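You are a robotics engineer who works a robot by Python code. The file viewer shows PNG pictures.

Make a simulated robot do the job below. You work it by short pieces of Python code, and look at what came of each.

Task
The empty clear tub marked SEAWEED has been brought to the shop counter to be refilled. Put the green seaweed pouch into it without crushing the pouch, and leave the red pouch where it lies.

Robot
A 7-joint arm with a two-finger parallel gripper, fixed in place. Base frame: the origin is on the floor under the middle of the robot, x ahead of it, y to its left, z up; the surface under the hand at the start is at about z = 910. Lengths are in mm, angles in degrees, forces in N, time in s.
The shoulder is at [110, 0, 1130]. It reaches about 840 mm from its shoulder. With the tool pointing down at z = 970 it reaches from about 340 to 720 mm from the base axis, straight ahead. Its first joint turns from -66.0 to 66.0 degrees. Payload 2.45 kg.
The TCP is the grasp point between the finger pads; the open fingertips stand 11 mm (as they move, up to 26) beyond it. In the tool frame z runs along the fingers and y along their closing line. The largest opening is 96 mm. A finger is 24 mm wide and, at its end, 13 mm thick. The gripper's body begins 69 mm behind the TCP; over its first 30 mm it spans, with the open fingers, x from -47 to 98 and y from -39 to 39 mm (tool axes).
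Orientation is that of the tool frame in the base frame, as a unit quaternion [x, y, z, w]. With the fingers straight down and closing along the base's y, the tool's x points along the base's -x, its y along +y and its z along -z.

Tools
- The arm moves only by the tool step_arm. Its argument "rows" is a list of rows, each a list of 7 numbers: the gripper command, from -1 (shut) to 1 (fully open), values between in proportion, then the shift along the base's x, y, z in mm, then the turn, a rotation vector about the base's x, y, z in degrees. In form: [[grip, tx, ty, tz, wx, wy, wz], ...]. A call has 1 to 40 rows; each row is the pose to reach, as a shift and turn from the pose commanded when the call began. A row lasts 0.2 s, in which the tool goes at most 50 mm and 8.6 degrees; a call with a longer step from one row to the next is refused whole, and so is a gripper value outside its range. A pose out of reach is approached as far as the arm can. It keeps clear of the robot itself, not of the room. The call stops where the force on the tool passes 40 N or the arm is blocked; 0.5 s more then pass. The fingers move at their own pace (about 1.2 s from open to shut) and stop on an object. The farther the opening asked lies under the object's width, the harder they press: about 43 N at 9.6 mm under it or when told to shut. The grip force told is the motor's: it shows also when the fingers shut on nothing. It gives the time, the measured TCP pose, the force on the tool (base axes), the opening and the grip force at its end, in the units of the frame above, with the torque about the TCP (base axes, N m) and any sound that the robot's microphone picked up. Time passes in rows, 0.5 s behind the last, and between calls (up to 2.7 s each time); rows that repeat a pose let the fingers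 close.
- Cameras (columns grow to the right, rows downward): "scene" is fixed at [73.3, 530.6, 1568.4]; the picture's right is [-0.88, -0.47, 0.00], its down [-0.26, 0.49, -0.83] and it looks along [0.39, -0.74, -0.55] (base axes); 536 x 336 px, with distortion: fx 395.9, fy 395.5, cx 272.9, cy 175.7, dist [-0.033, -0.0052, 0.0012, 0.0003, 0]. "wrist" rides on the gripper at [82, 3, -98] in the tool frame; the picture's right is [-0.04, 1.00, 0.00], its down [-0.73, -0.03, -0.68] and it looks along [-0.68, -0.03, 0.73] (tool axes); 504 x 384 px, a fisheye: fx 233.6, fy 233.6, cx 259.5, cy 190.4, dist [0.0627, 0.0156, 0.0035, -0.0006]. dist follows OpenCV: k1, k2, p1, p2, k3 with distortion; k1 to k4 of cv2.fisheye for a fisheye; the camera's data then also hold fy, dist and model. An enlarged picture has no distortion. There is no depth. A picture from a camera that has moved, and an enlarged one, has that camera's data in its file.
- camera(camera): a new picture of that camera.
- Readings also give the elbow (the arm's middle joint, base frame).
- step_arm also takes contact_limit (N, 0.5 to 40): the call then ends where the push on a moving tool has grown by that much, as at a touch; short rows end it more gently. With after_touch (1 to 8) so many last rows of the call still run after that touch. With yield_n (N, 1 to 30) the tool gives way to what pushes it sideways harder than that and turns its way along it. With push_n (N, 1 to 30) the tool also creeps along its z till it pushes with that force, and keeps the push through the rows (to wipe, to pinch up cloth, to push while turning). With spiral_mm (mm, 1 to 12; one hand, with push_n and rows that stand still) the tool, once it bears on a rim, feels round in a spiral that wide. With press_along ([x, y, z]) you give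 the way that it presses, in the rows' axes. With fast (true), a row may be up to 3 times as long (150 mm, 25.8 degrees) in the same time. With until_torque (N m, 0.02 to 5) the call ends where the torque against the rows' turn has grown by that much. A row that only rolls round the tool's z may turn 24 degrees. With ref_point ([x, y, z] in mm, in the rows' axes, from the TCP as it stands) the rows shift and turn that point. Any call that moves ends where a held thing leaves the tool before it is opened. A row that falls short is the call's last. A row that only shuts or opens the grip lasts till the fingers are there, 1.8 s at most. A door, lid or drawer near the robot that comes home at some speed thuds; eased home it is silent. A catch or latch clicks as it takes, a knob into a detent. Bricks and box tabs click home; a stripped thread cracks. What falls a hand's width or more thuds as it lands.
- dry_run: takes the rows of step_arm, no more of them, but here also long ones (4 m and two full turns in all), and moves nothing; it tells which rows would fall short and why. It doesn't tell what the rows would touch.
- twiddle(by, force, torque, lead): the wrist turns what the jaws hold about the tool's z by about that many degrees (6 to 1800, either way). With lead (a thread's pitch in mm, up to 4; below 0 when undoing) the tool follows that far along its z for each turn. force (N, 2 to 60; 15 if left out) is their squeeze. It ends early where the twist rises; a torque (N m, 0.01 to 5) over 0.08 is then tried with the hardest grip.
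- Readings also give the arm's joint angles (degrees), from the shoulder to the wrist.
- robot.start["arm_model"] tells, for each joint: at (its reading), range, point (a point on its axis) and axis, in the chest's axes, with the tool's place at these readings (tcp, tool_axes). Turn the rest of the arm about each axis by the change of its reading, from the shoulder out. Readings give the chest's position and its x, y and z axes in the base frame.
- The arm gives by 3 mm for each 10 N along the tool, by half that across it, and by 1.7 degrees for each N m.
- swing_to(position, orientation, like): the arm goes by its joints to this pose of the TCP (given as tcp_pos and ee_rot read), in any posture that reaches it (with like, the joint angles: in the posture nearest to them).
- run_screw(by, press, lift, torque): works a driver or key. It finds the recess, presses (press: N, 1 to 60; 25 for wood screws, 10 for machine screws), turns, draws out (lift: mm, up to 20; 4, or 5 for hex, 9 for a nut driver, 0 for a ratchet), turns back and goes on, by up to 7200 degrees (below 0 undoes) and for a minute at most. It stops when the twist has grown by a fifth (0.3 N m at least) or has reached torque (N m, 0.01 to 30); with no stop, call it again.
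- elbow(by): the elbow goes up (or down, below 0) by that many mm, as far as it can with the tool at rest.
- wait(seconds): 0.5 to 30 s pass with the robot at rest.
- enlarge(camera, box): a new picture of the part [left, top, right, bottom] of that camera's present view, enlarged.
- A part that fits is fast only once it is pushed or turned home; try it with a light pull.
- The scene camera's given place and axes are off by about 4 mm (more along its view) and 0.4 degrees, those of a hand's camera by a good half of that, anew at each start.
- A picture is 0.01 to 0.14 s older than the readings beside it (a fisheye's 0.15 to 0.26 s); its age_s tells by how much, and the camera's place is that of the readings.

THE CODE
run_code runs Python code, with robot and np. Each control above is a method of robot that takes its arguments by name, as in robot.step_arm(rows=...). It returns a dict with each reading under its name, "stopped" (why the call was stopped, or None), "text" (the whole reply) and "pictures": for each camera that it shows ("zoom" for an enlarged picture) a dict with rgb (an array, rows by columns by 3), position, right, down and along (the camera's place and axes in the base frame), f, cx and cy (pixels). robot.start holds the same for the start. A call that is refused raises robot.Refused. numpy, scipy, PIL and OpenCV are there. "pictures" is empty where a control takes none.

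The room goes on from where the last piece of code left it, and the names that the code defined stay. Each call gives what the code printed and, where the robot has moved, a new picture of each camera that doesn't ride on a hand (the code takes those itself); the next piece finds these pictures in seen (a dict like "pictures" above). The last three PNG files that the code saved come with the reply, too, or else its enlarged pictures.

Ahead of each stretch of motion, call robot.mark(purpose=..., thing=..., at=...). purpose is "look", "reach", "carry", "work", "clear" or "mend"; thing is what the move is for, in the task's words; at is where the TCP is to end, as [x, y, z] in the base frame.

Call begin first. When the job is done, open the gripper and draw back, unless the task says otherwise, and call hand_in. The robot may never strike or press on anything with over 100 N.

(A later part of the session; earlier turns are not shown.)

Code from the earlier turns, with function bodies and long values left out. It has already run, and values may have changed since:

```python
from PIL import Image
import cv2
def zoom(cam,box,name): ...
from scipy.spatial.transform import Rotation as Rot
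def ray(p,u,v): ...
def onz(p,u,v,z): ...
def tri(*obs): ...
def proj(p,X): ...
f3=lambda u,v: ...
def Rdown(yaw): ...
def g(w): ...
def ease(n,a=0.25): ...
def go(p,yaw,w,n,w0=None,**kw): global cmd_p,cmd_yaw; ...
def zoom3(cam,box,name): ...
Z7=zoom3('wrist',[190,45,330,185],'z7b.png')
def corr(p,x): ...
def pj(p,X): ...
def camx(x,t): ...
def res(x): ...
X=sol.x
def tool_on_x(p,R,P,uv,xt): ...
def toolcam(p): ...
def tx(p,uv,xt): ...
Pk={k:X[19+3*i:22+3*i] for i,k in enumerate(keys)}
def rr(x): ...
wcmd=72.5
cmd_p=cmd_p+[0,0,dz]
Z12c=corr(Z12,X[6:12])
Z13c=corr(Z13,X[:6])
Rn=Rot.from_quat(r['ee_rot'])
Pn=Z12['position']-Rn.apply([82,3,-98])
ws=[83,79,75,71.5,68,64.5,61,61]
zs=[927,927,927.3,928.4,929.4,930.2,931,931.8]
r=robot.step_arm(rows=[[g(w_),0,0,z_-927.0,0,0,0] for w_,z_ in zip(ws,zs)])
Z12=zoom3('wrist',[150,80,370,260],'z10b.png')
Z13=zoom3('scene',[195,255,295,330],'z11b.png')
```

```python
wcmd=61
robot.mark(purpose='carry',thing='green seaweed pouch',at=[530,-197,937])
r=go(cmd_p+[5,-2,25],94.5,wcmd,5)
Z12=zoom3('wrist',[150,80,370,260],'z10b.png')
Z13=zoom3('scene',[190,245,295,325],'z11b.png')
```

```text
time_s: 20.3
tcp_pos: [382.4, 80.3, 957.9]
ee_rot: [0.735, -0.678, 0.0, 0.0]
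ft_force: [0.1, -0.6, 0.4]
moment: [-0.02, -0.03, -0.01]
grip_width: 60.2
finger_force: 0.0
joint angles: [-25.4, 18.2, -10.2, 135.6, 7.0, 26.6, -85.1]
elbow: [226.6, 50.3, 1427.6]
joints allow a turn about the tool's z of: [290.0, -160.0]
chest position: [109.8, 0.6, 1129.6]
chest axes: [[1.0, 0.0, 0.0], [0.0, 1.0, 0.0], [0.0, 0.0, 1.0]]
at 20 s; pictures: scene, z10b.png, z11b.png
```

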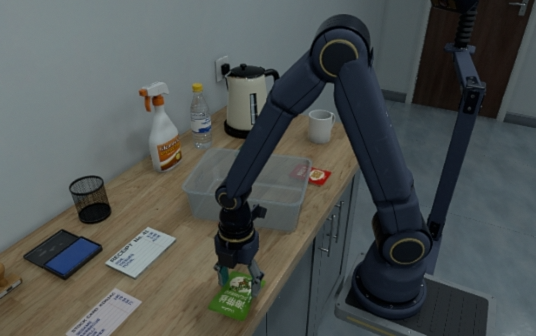

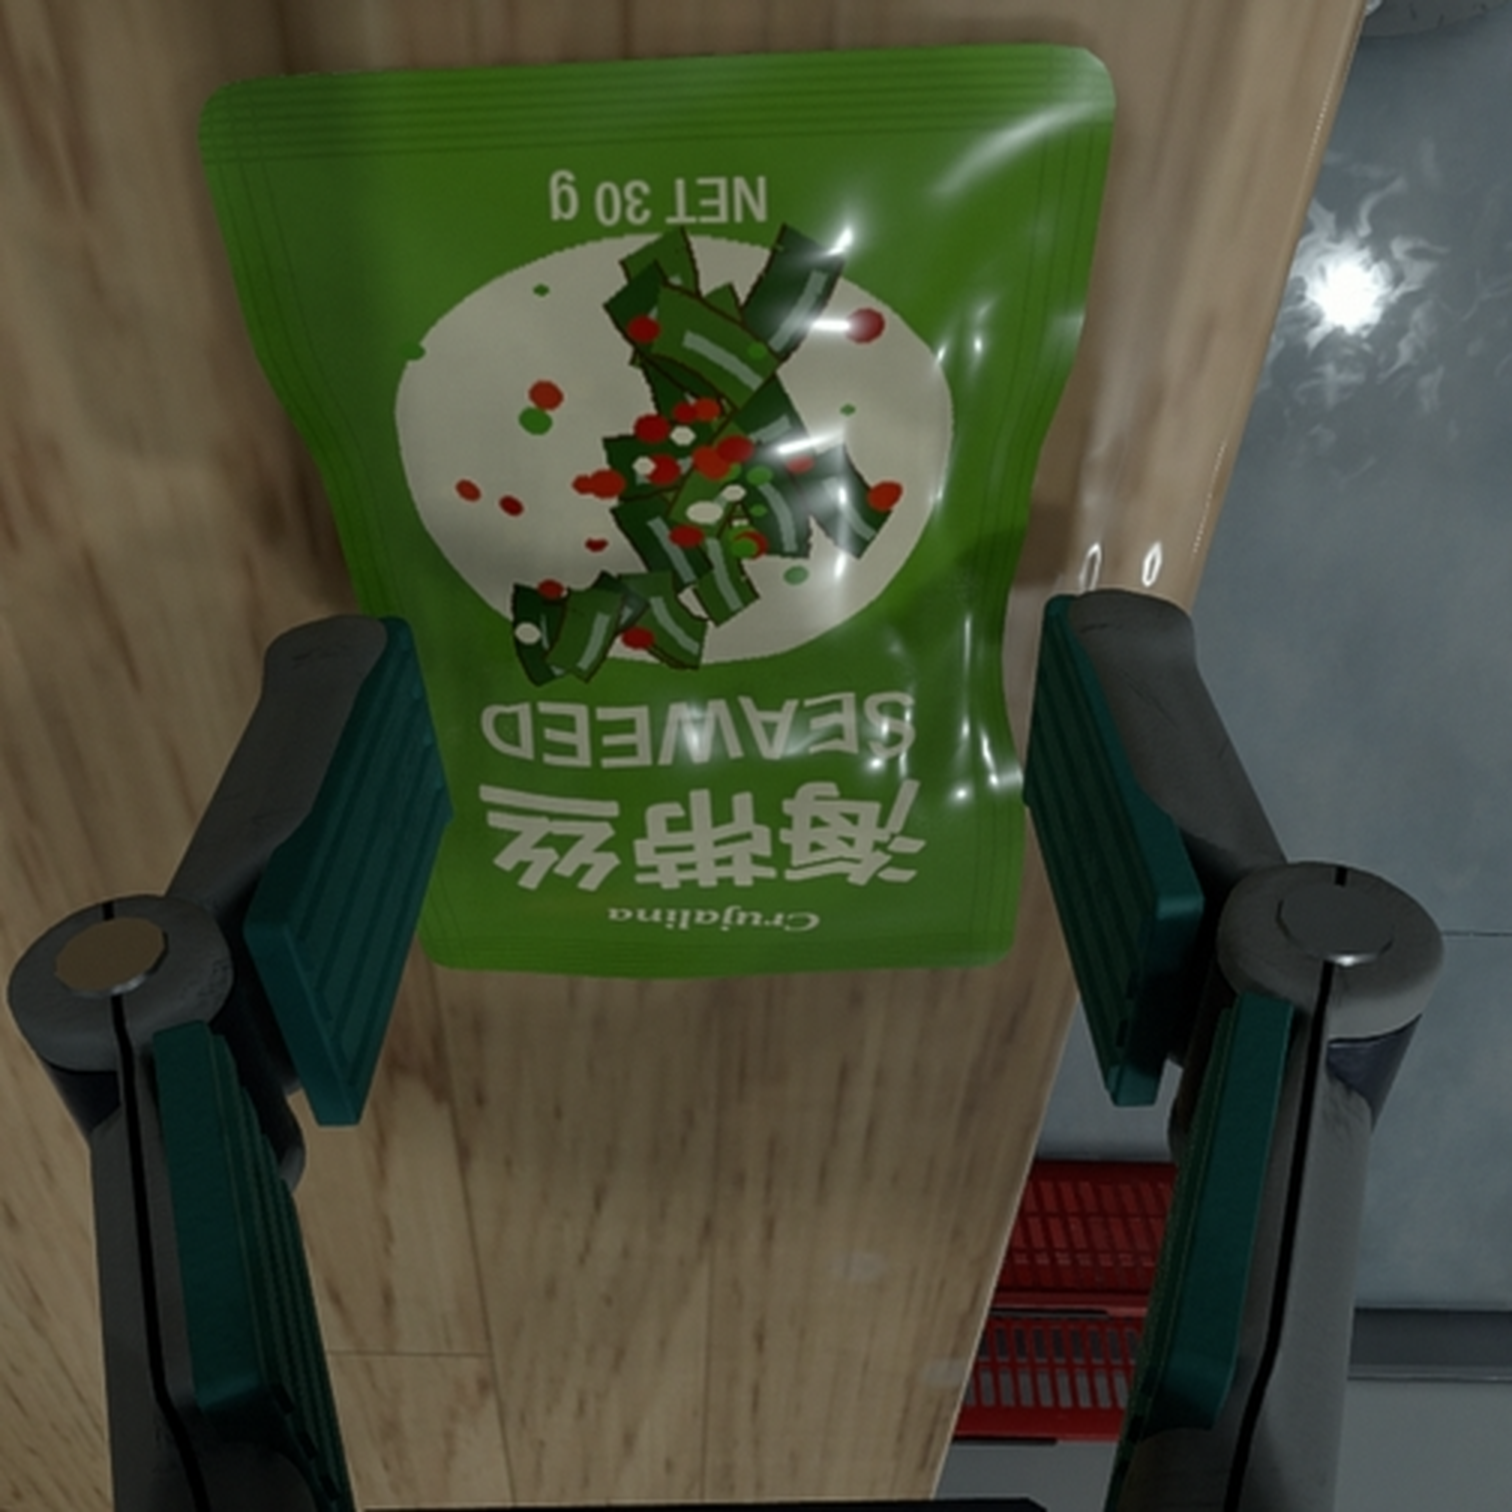

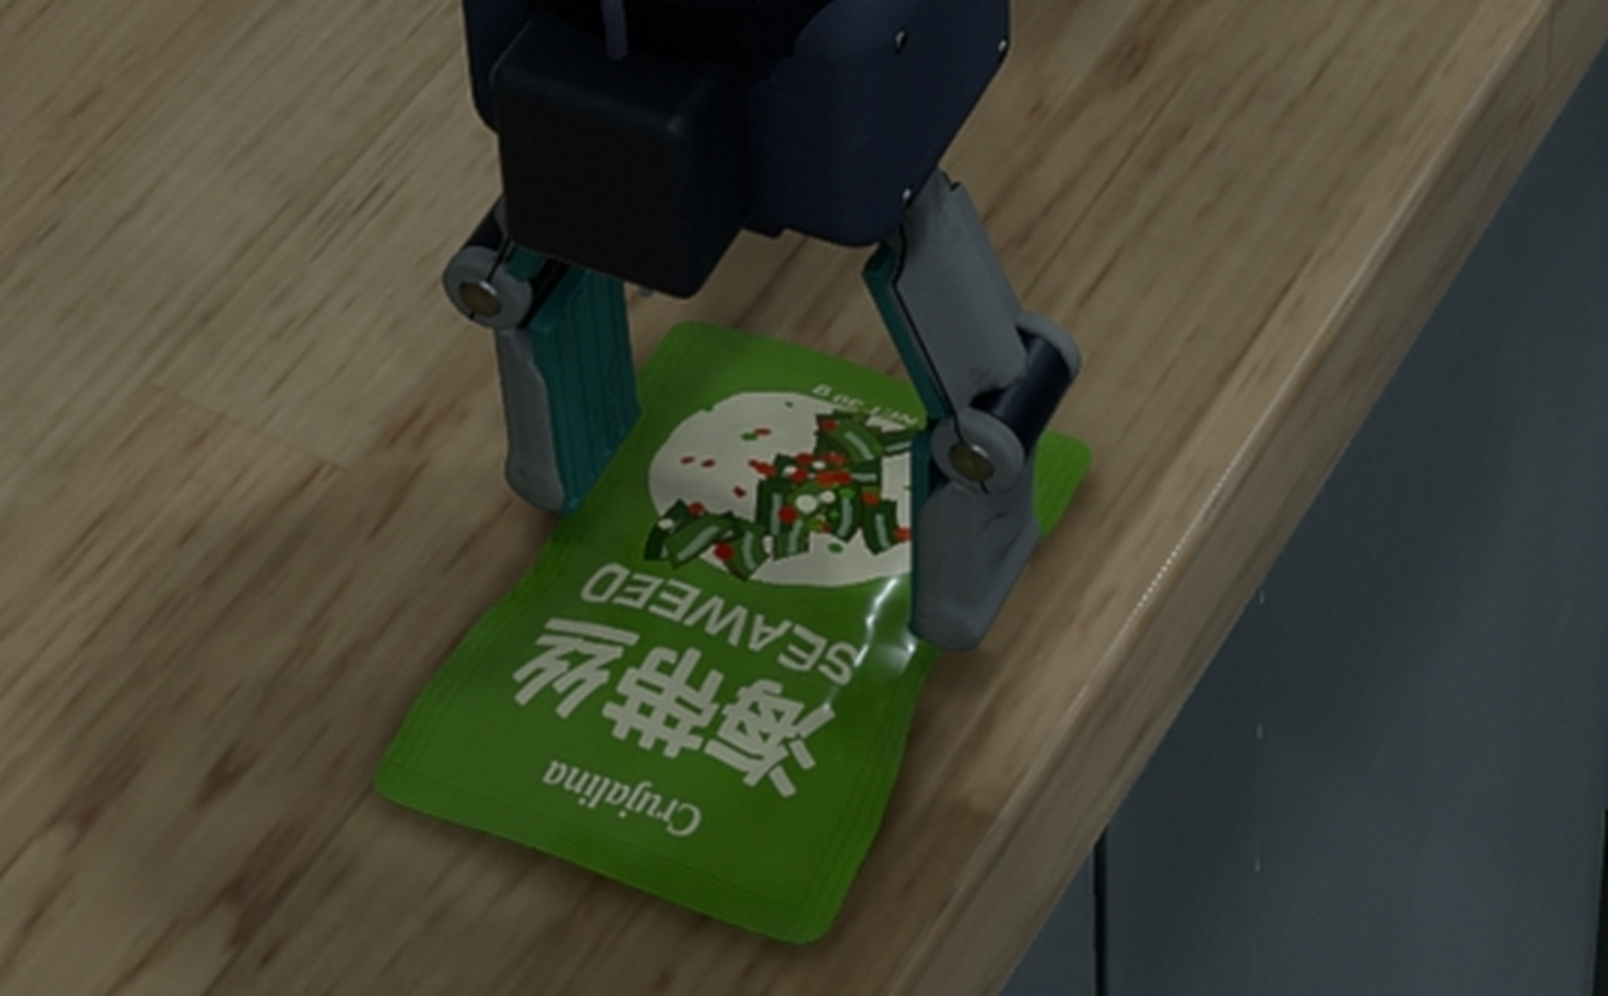

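```python
def outline(Zw,z=914):
    p=corr(Zw,X[6:12])
    hsv=cv2.cvtColor(Zw['rgb'],cv2.COLOR_RGB2HSV)
    xs=np.arange(325,445,.25); ys=np.arange(15,155,.25)
    G=np.stack(np.meshgrid(xs,ys),-1); P=np.dstack([G,np.full(G.shape[:2],z)])-p['position']
    zz=P@p['along']; u=p['cx']+p['f']*(P@p['right'])/zz; v=p['cy']+p['f']*(P@p['down'])/zz
    im=cv2.remap(Zw['rgb'],u.astype('f4'),v.astype('f4'),cv2.INTER_LINEAR)
    h=cv2.cvtColor(im,cv2.COLOR_RGB2HSV); m=(h[...,0]>35)&(h[...,0]<60)&(h[...,1]>110)
    for y in (38,50,60,70,80,90,130):
        i=np.where(m[int((y-15)*4)])[0]; print(y,xs[i.min()],xs[i.max()],xs[i.max()]-xs[i.min()],(xs[i.max()]+xs[i.min()])/2)
    j=np.where(m[:,240])[0]; print('y',ys[j.min()],ys[j.max()])
    return im
a=outline(Z12)
rw=robot.wait(seconds=2)
Z14=zoom3('wrist',[150,80,370,260],'z10b.png')
b=outline(Z14); c=outline(Z7)
print(Z14['position']-Rot.from_quat(rw['ee_rot']).apply([82,3,-98]),cmd_p)
Image.fromarray(np.hstack([c,a,b])).save('o.png')
Z15=zoom3('wrist',[165,135,235,205],'z15b.png')
```

```text
38 347.25 430.0 82.75 388.625
50 349.75 429.25 79.5 389.5
60 348.5 427.0 78.5 387.75
70 348.5 424.0 75.5 386.25
80 349.25 423.0 73.75 386.125
90 348.25 416.5 68.25 382.375
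130 340.0 420.75 80.75 380.375
y 27.25 142.25
38 347.75 429.0 81.25 388.375
50 348.25 428.25 80.0 388.25
60 348.25 426.0 77.75 387.125
70 348.0 424.0 76.0 386.0
80 348.25 423.0 74.75 385.625
90 346.75 416.25 69.5 381.5
130 340.25 420.75 80.5 380.5
y 26.75 140.5
38 339.5 420.0 80.5 379.75
50 339.0 418.75 79.75 378.875
60 339.0 417.0 78.0 378.0
70 338.5 415.75 77.25 377.125
80 339.5 414.75 75.25 377.125
90 339.75 414.5 74.75 377.125
130 344.75 412.25 67.5 378.5
y 27.5 139.0
[381.32  78.99 956.5 ] [384.4  78.8 956.8]
at 22 s; pictures: scene, z10b.png, o.png, z15b.png
```

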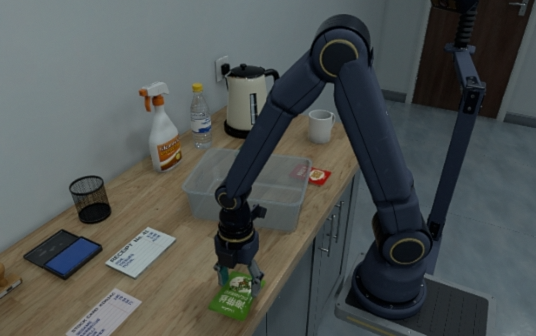

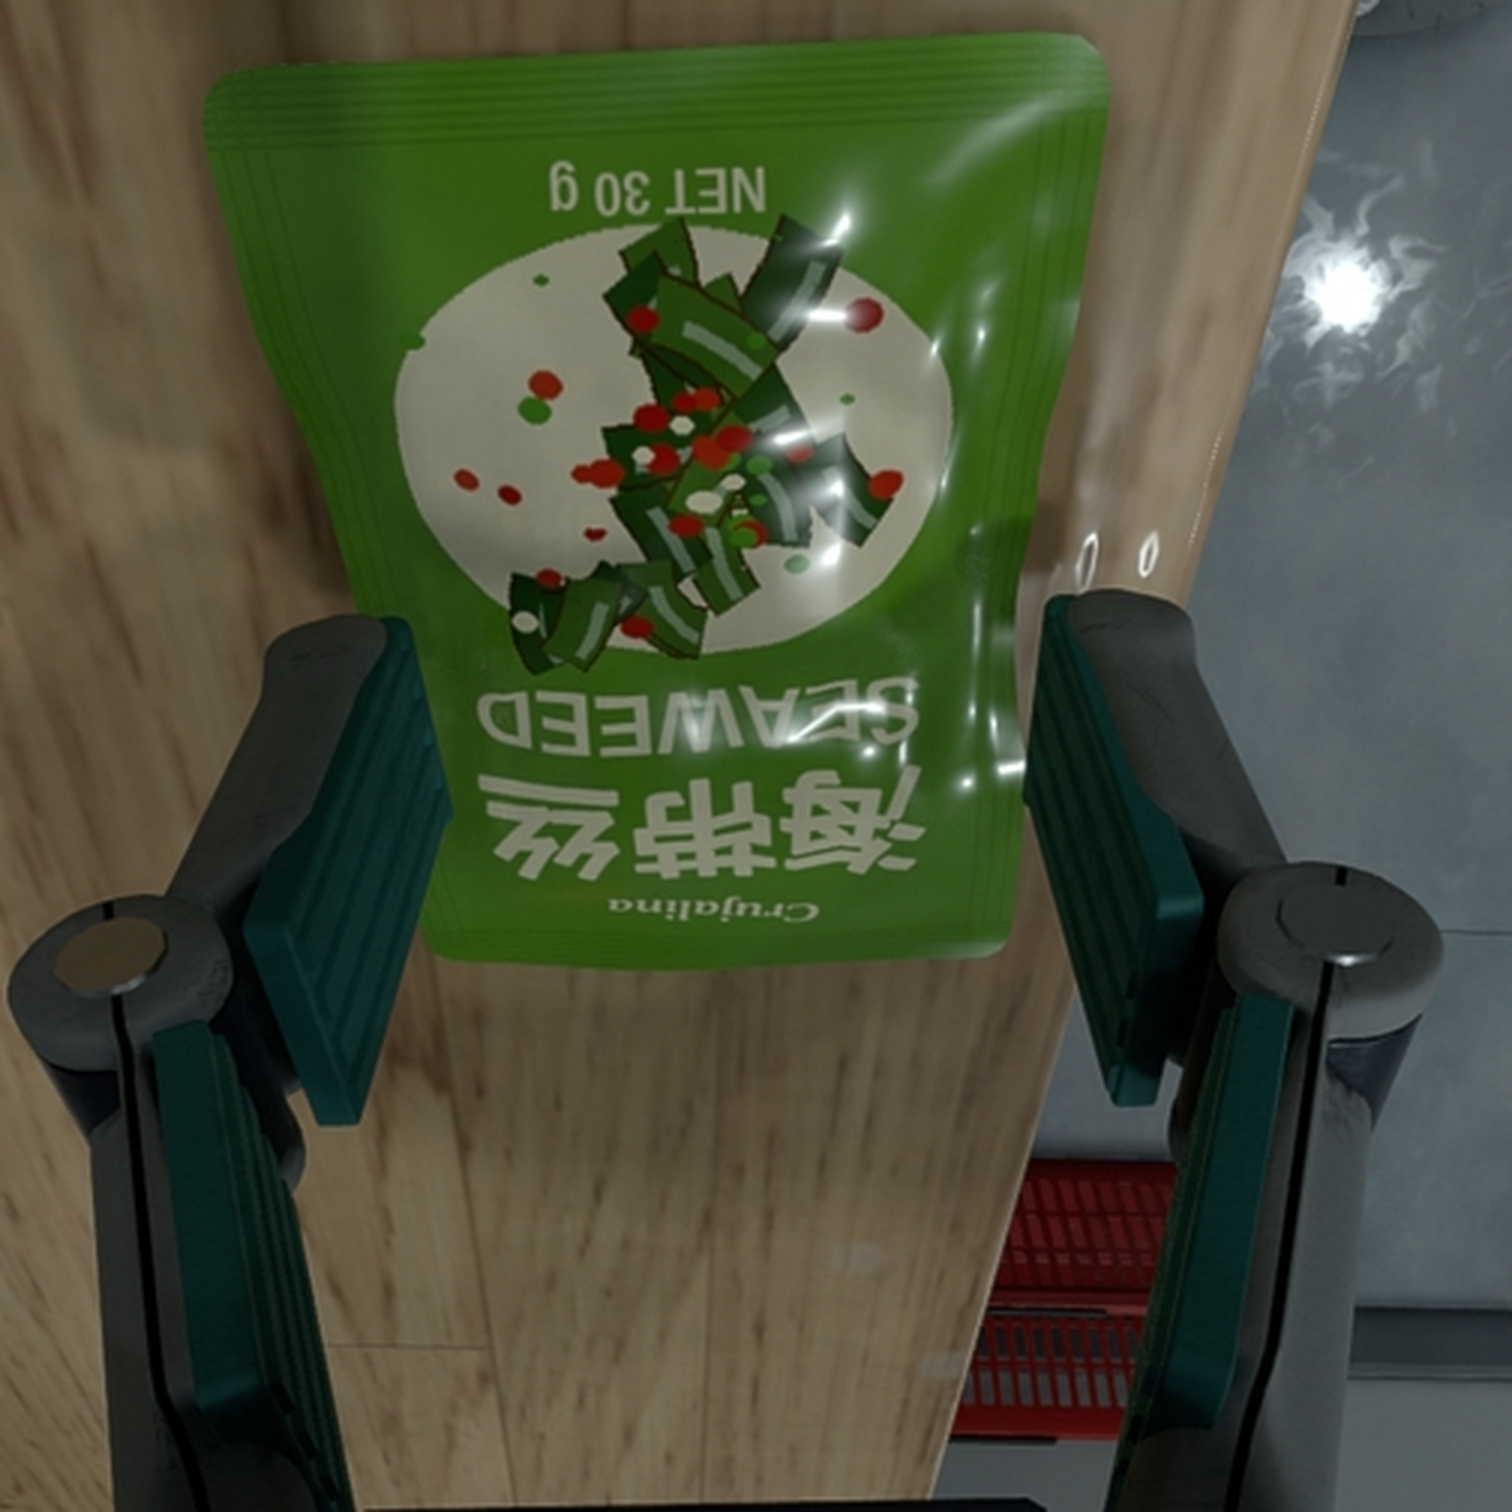

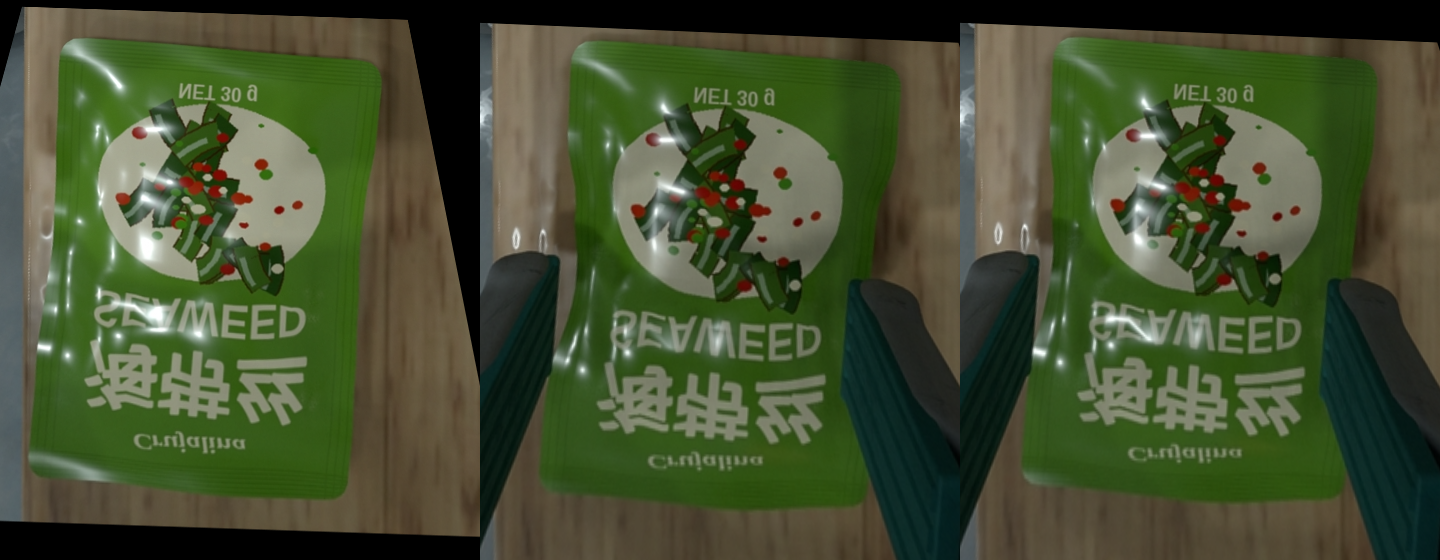

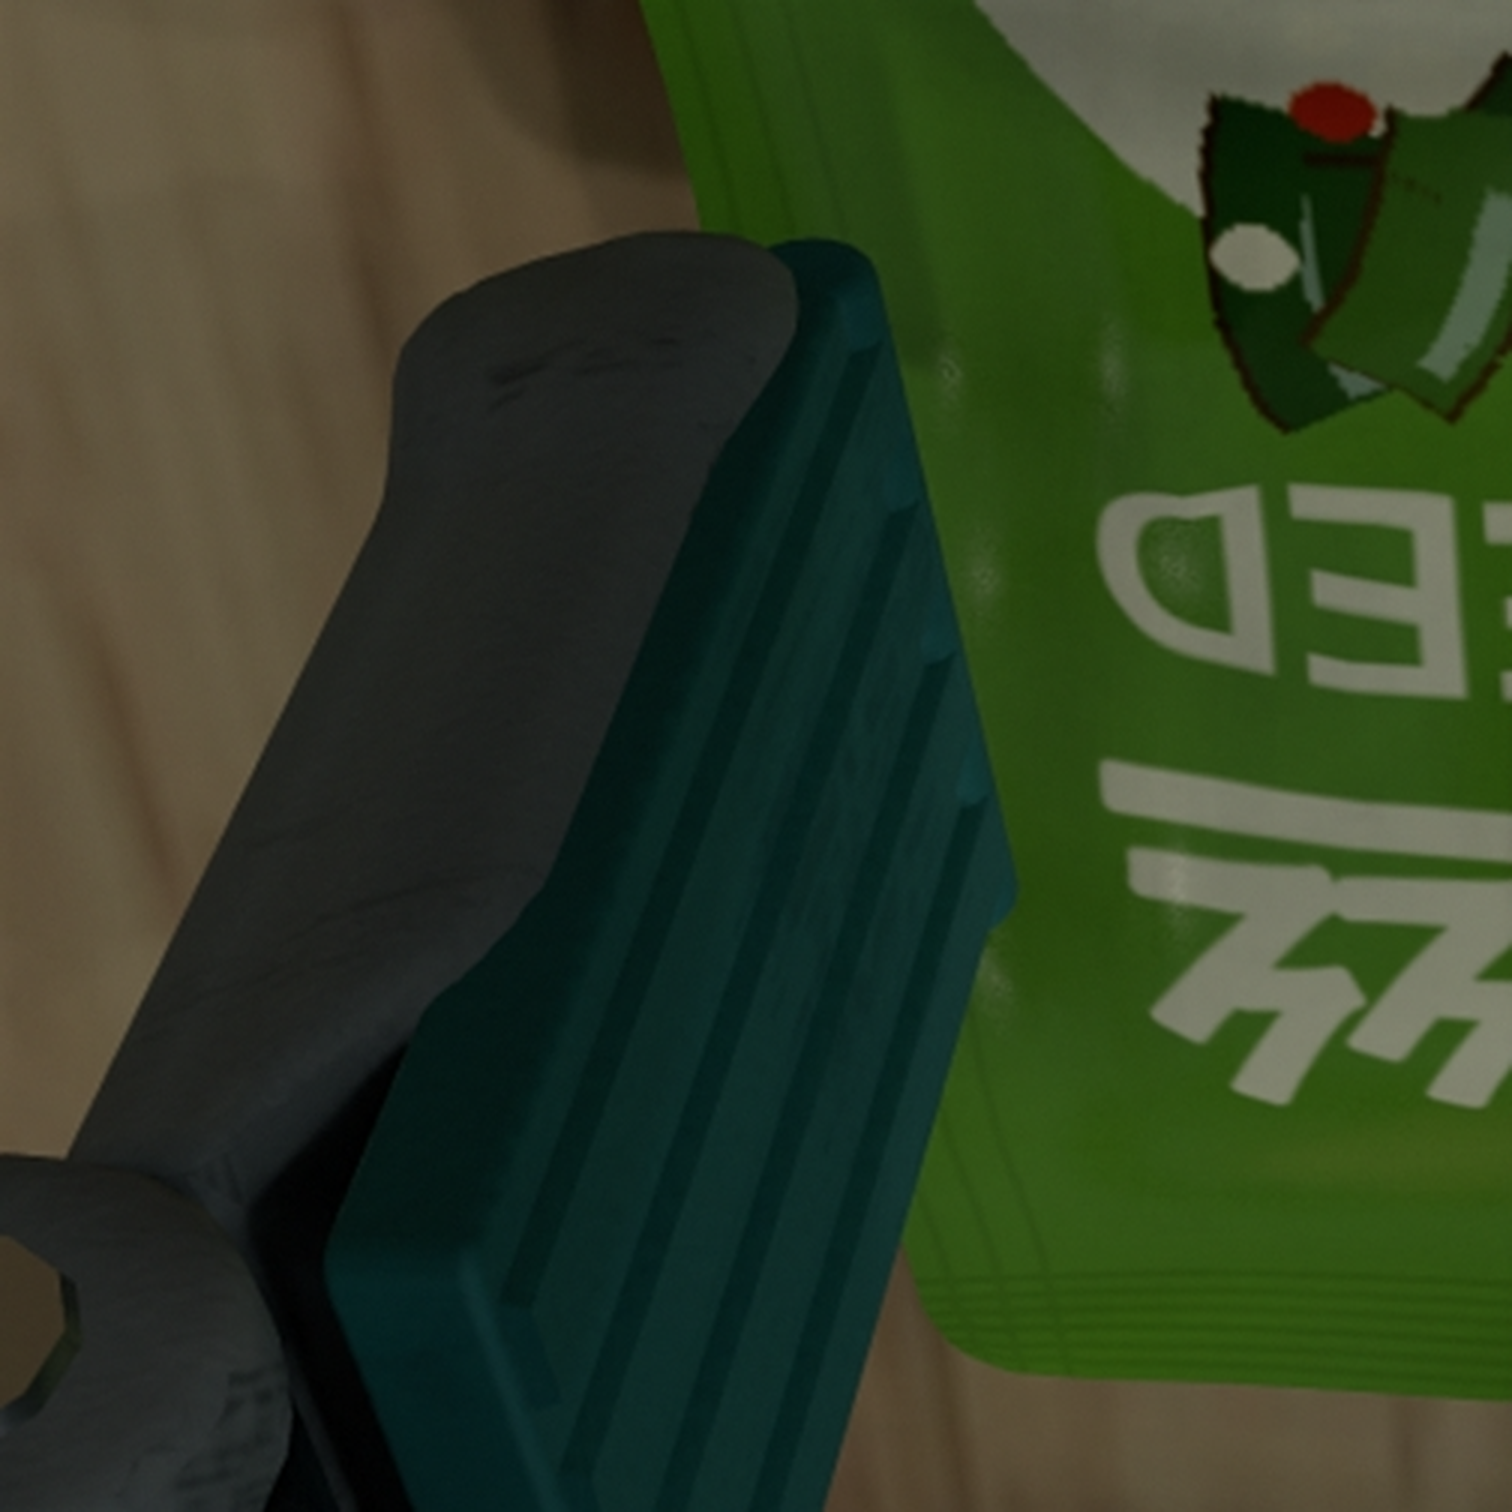

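```python
robot.mark(purpose='mend',thing='green seaweed pouch',at=[385,81,934])
tgt=np.array([386.2,80.5,927.3]); d=tgt-cmd_p
r=robot.step_arm(rows=[[g(87),*map(float,d*s),0,0,0] for s in (0.03,0.12,0.28,0.5,0.74,0.92,1)]); cmd_p=tgt.copy()
print(r['stopped'],r['tcp_pos'],r['ft_force'],r['grip_width'])
ws=[76,62,50]; zs=[928,930.5,933.5]
r=robot.step_arm(rows=[[g(w_),0,0,z_-tgt[2],0,0,0] for w_,z_ in zip(ws,zs)]); cmd_p[2]=zs[-1]
print(r['text'])
Z12=zoom3('wrist',[150,80,370,260],'z10b.png')
Z13=zoom3('scene',[195,255,295,330],'z11b.png')
```

```text
None [385.5, 79.8, 927.4] [1.6, 0.1, 0.0] 86.5
time_s: 27.1
tcp_pos: [386.7, 80.8, 933.4]
ee_rot: [0.734, -0.68, 0.0, 0.0]
ft_force: [-0.1, 0.0, 5.5]
moment: [-0.01, 0.02, -0.06]
grip_width: 49.8
finger_force: 2.0
joint angles: [-23.6, 23.0, -8.2, 135.2, 8.5, 22.2, -86.3]
elbow: [249.1, 56.4, 1415.0]
joints allow a turn about the tool's z of: [300.0, -160.0]
chest position: [109.8, 0.6, 1129.6]
chest axes: [[1.0, 0.0, 0.0], [0.0, 1.0, 0.0], [0.0, 0.0, 1.0]]
at 27 s; pictures: scene, z10b.png, z11b.png
```

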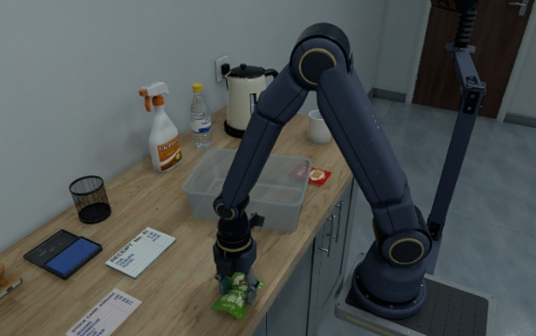

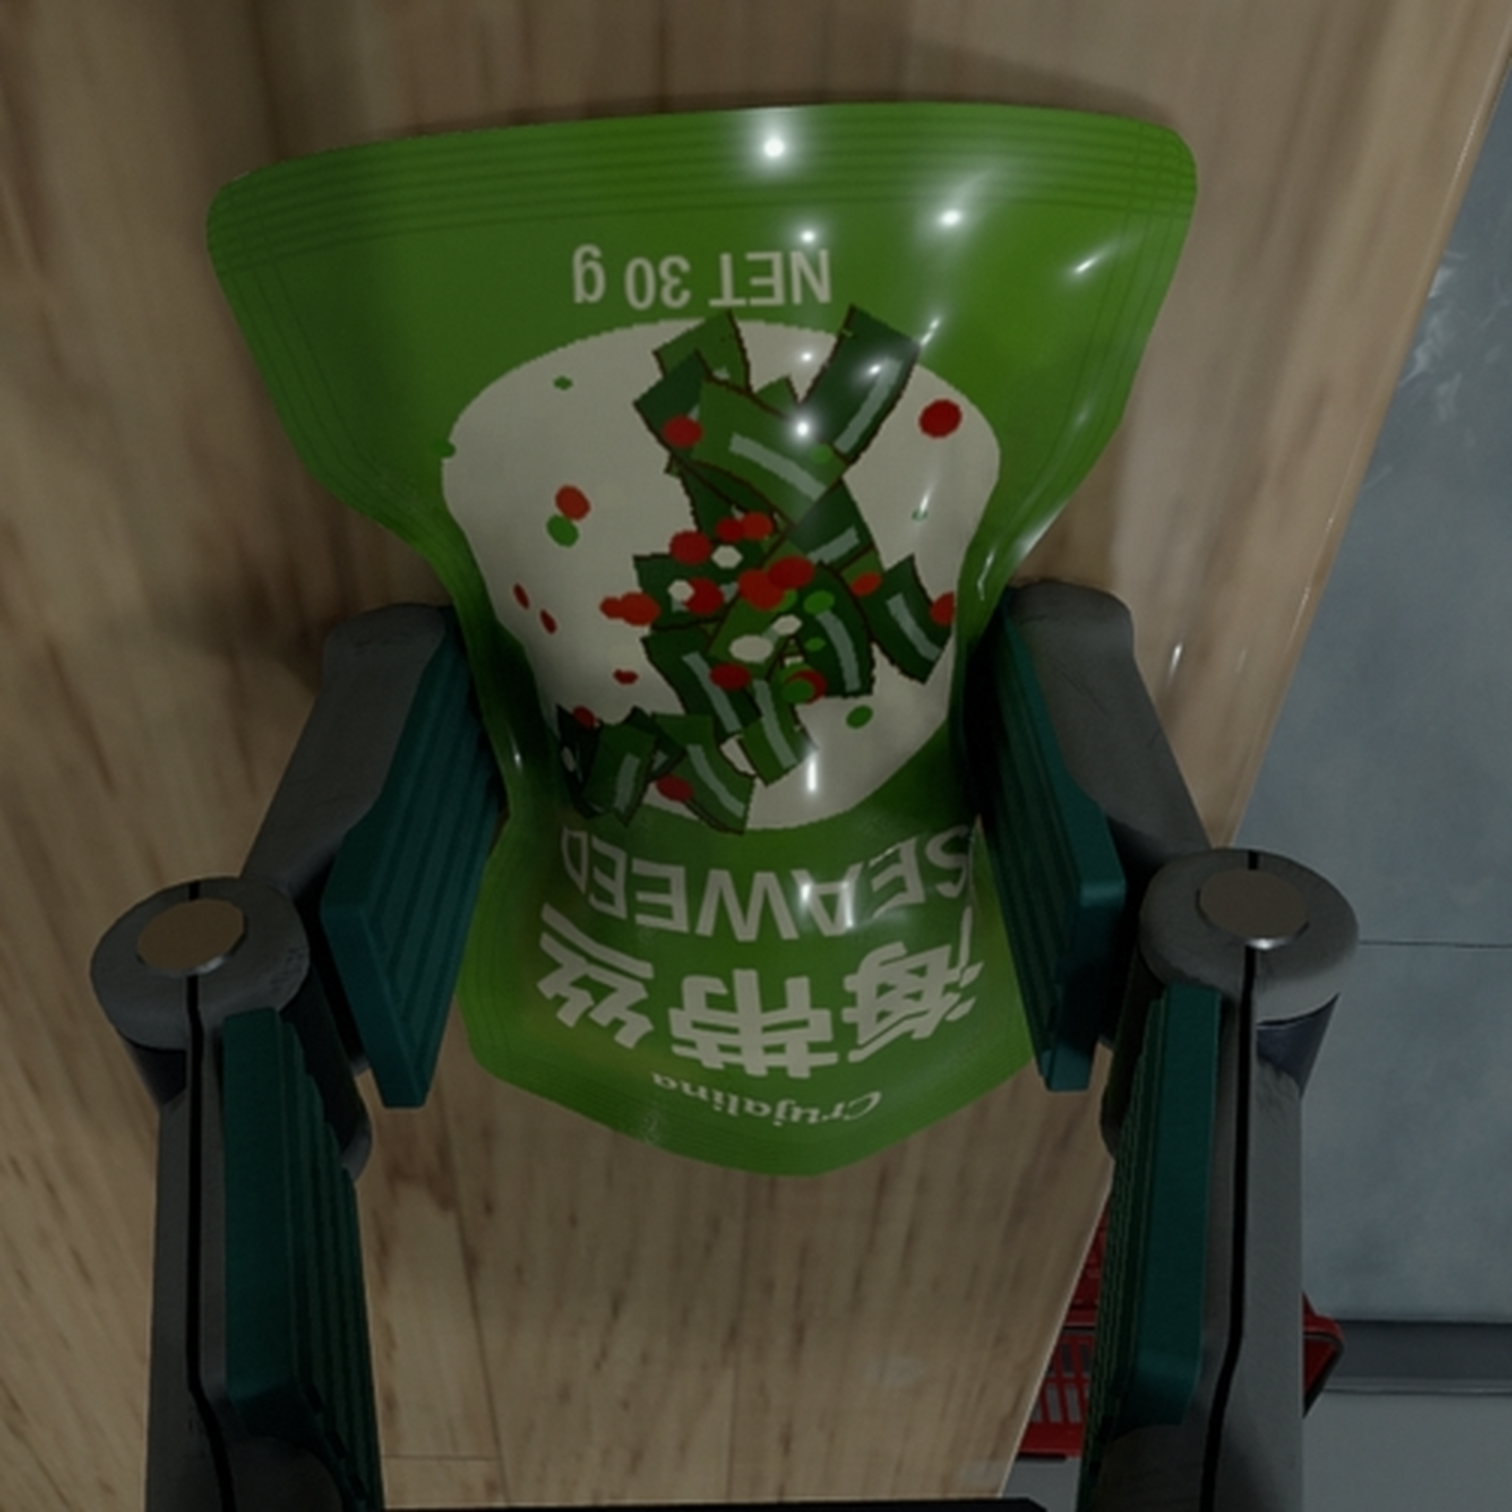

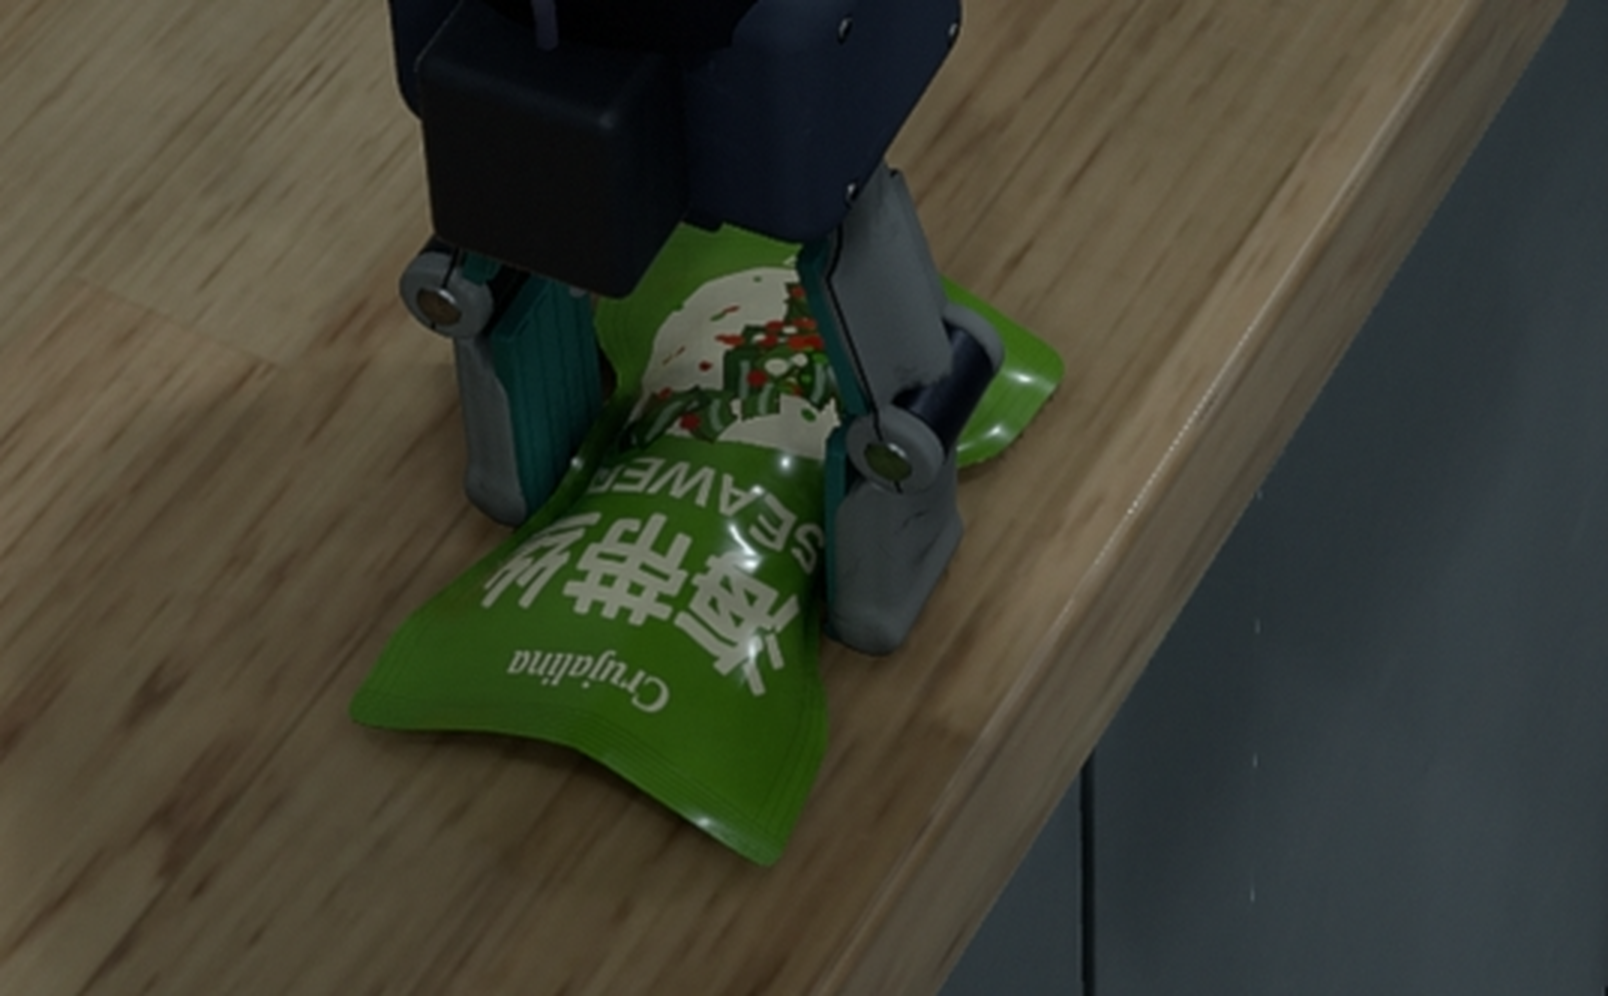

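```python
wcmd=42
r=robot.step_arm(rows=[[g(wcmd),0,0,1.9,0,0,0]]); cmd_p[2]+=1.9
print(r['text'])
Z12=zoom3('wrist',[150,80,370,260],'z10b.png')
Z13=zoom3('scene',[195,255,295,330],'z11b.png')
```

```text
time_s: 27.7
tcp_pos: [386.1, 80.8, 934.9]
ee_rot: [0.734, -0.68, 0.0, 0.0]
ft_force: [0.1, 0.4, 0.3]
moment: [0.01, 0.01, -0.03]
grip_width: 42.1
finger_force: 0.8
joint angles: [-23.7, 22.8, -8.3, 135.2, 8.4, 22.5, -86.2]
elbow: [249.0, 56.7, 1418.6]
joints allow a turn about the tool's z of: [300.0, -160.0]
chest position: [109.8, 0.6, 1129.6]
chest axes: [[1.0, 0.0, 0.0], [0.0, 1.0, 0.0], [0.0, 0.0, 1.0]]
at 28 s; pictures: scene, z10b.png, z11b.png
```

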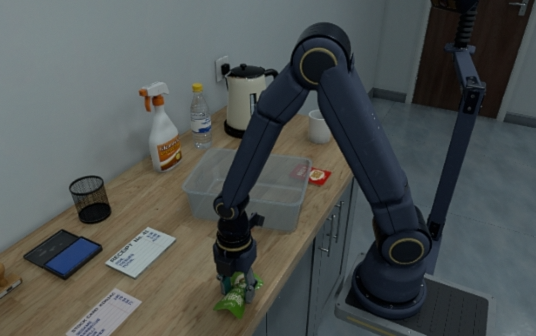

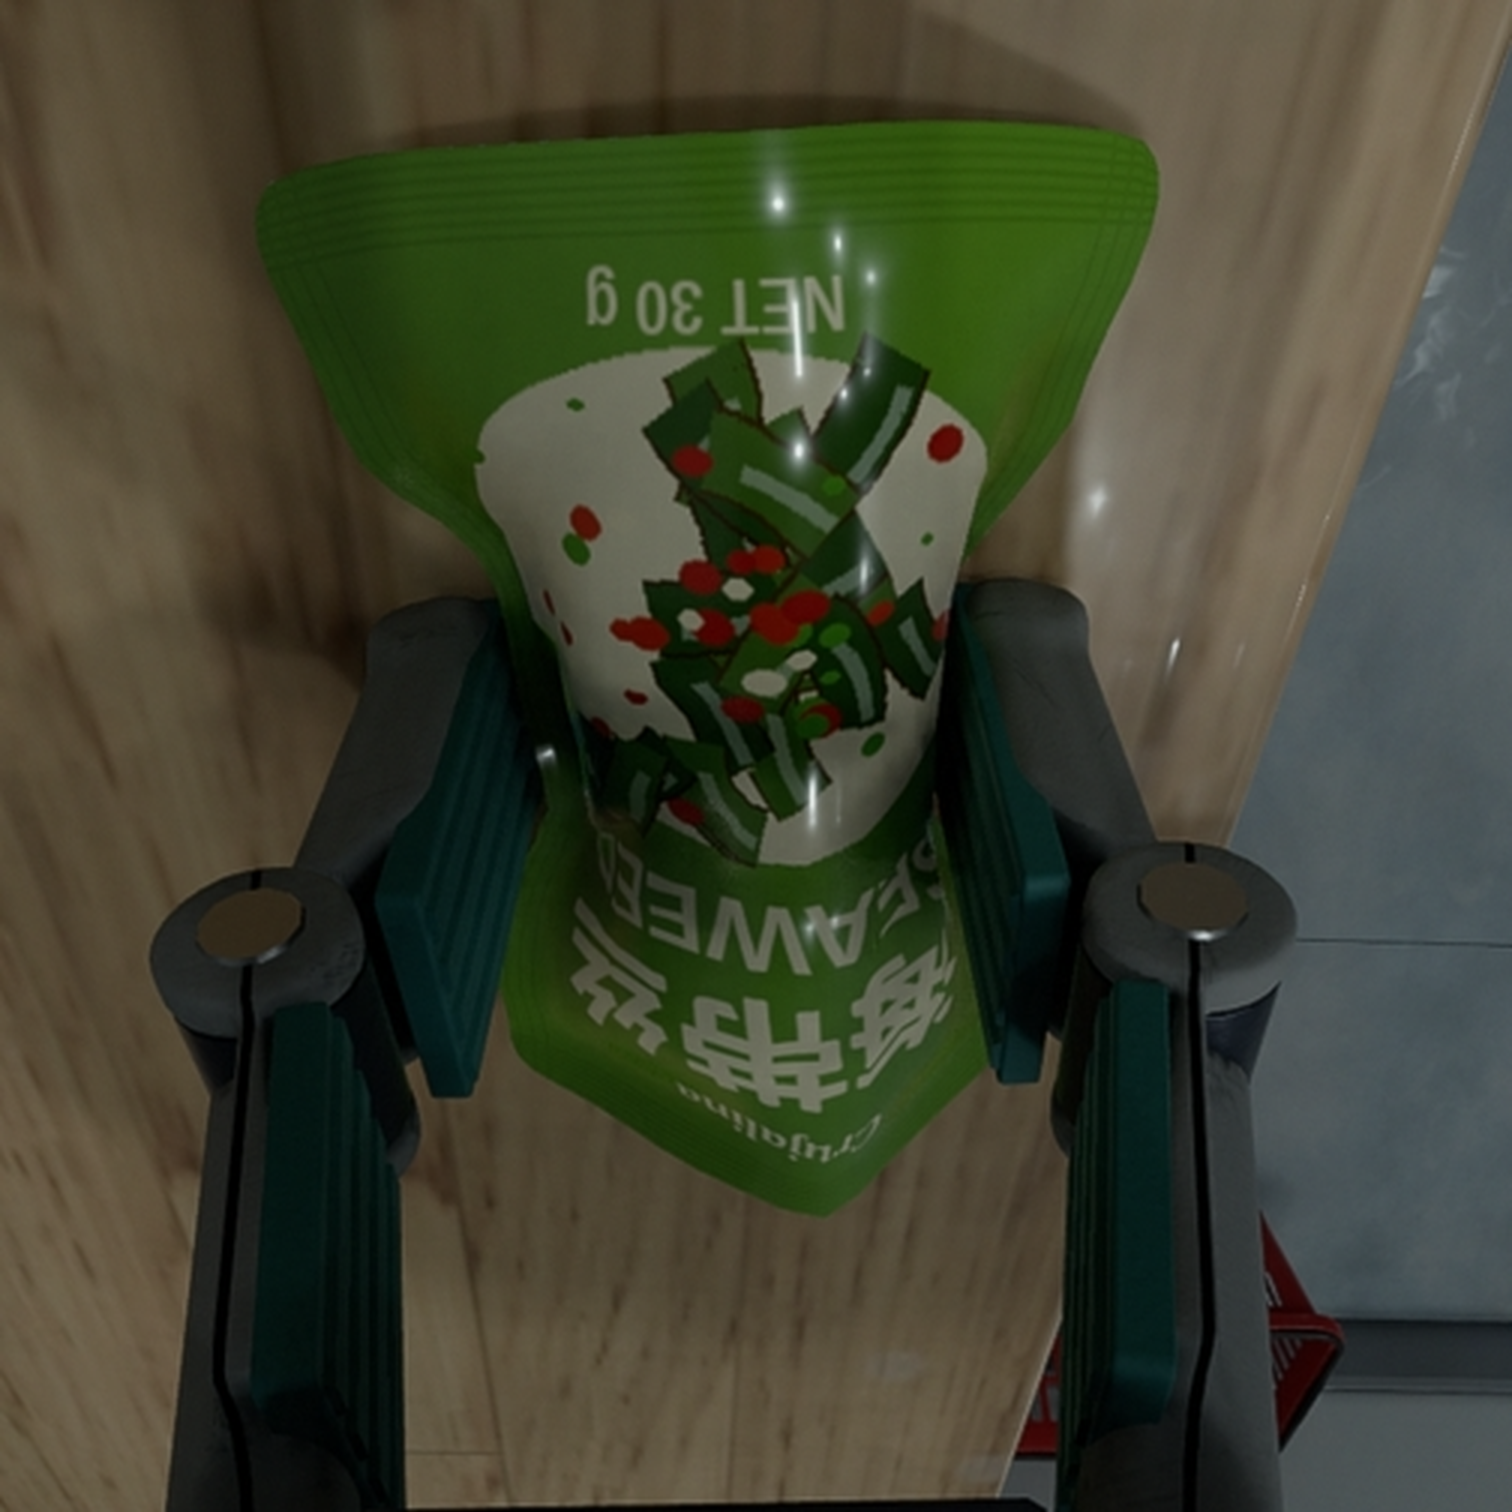

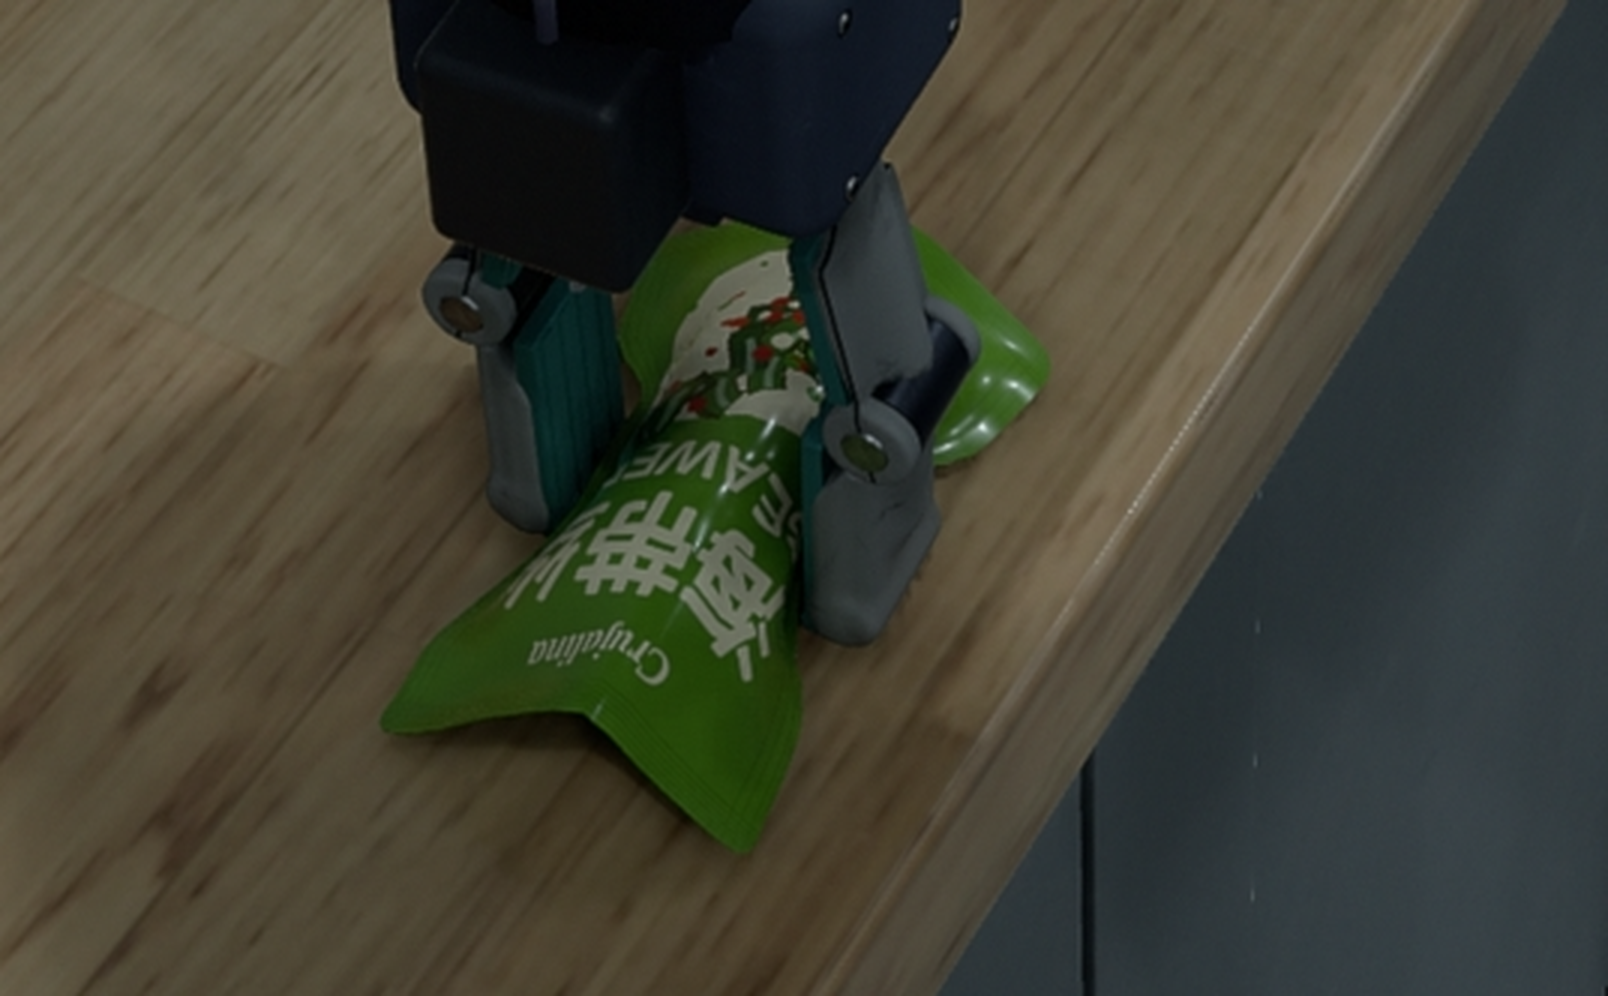

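```python
wcmd=33
r=robot.step_arm(rows=[[g(wcmd),0,0,0.6,0,0,0]]); cmd_p[2]+=0.6
print(r['text'])
Z12=zoom3('wrist',[150,80,370,260],'z10b.png')
Z13=zoom3('scene',[195,255,295,330],'z11b.png')
```

```text
time_s: 32.9
tcp_pos: [385.3, 81.1, 936.4]
ee_rot: [0.734, -0.68, 0.0, 0.0]
ft_force: [1.6, -1.7, 2.0]
moment: [-0.03, 0.02, -0.01]
grip_width: 32.1
finger_force: 0.2
joint angles: [-23.9, 22.7, -8.3, 135.2, 8.3, 22.5, -85.9]
elbow: [246.5, 57.9, 1418.1]
joints allow a turn about the tool's z of: [300.0, -160.0]
chest position: [109.8, 0.6, 1129.6]
chest axes: [[1.0, 0.0, 0.0], [0.0, 1.0, 0.0], [0.0, 0.0, 1.0]]
at 33 s; pictures: scene, z10b.png, z11b.png
```

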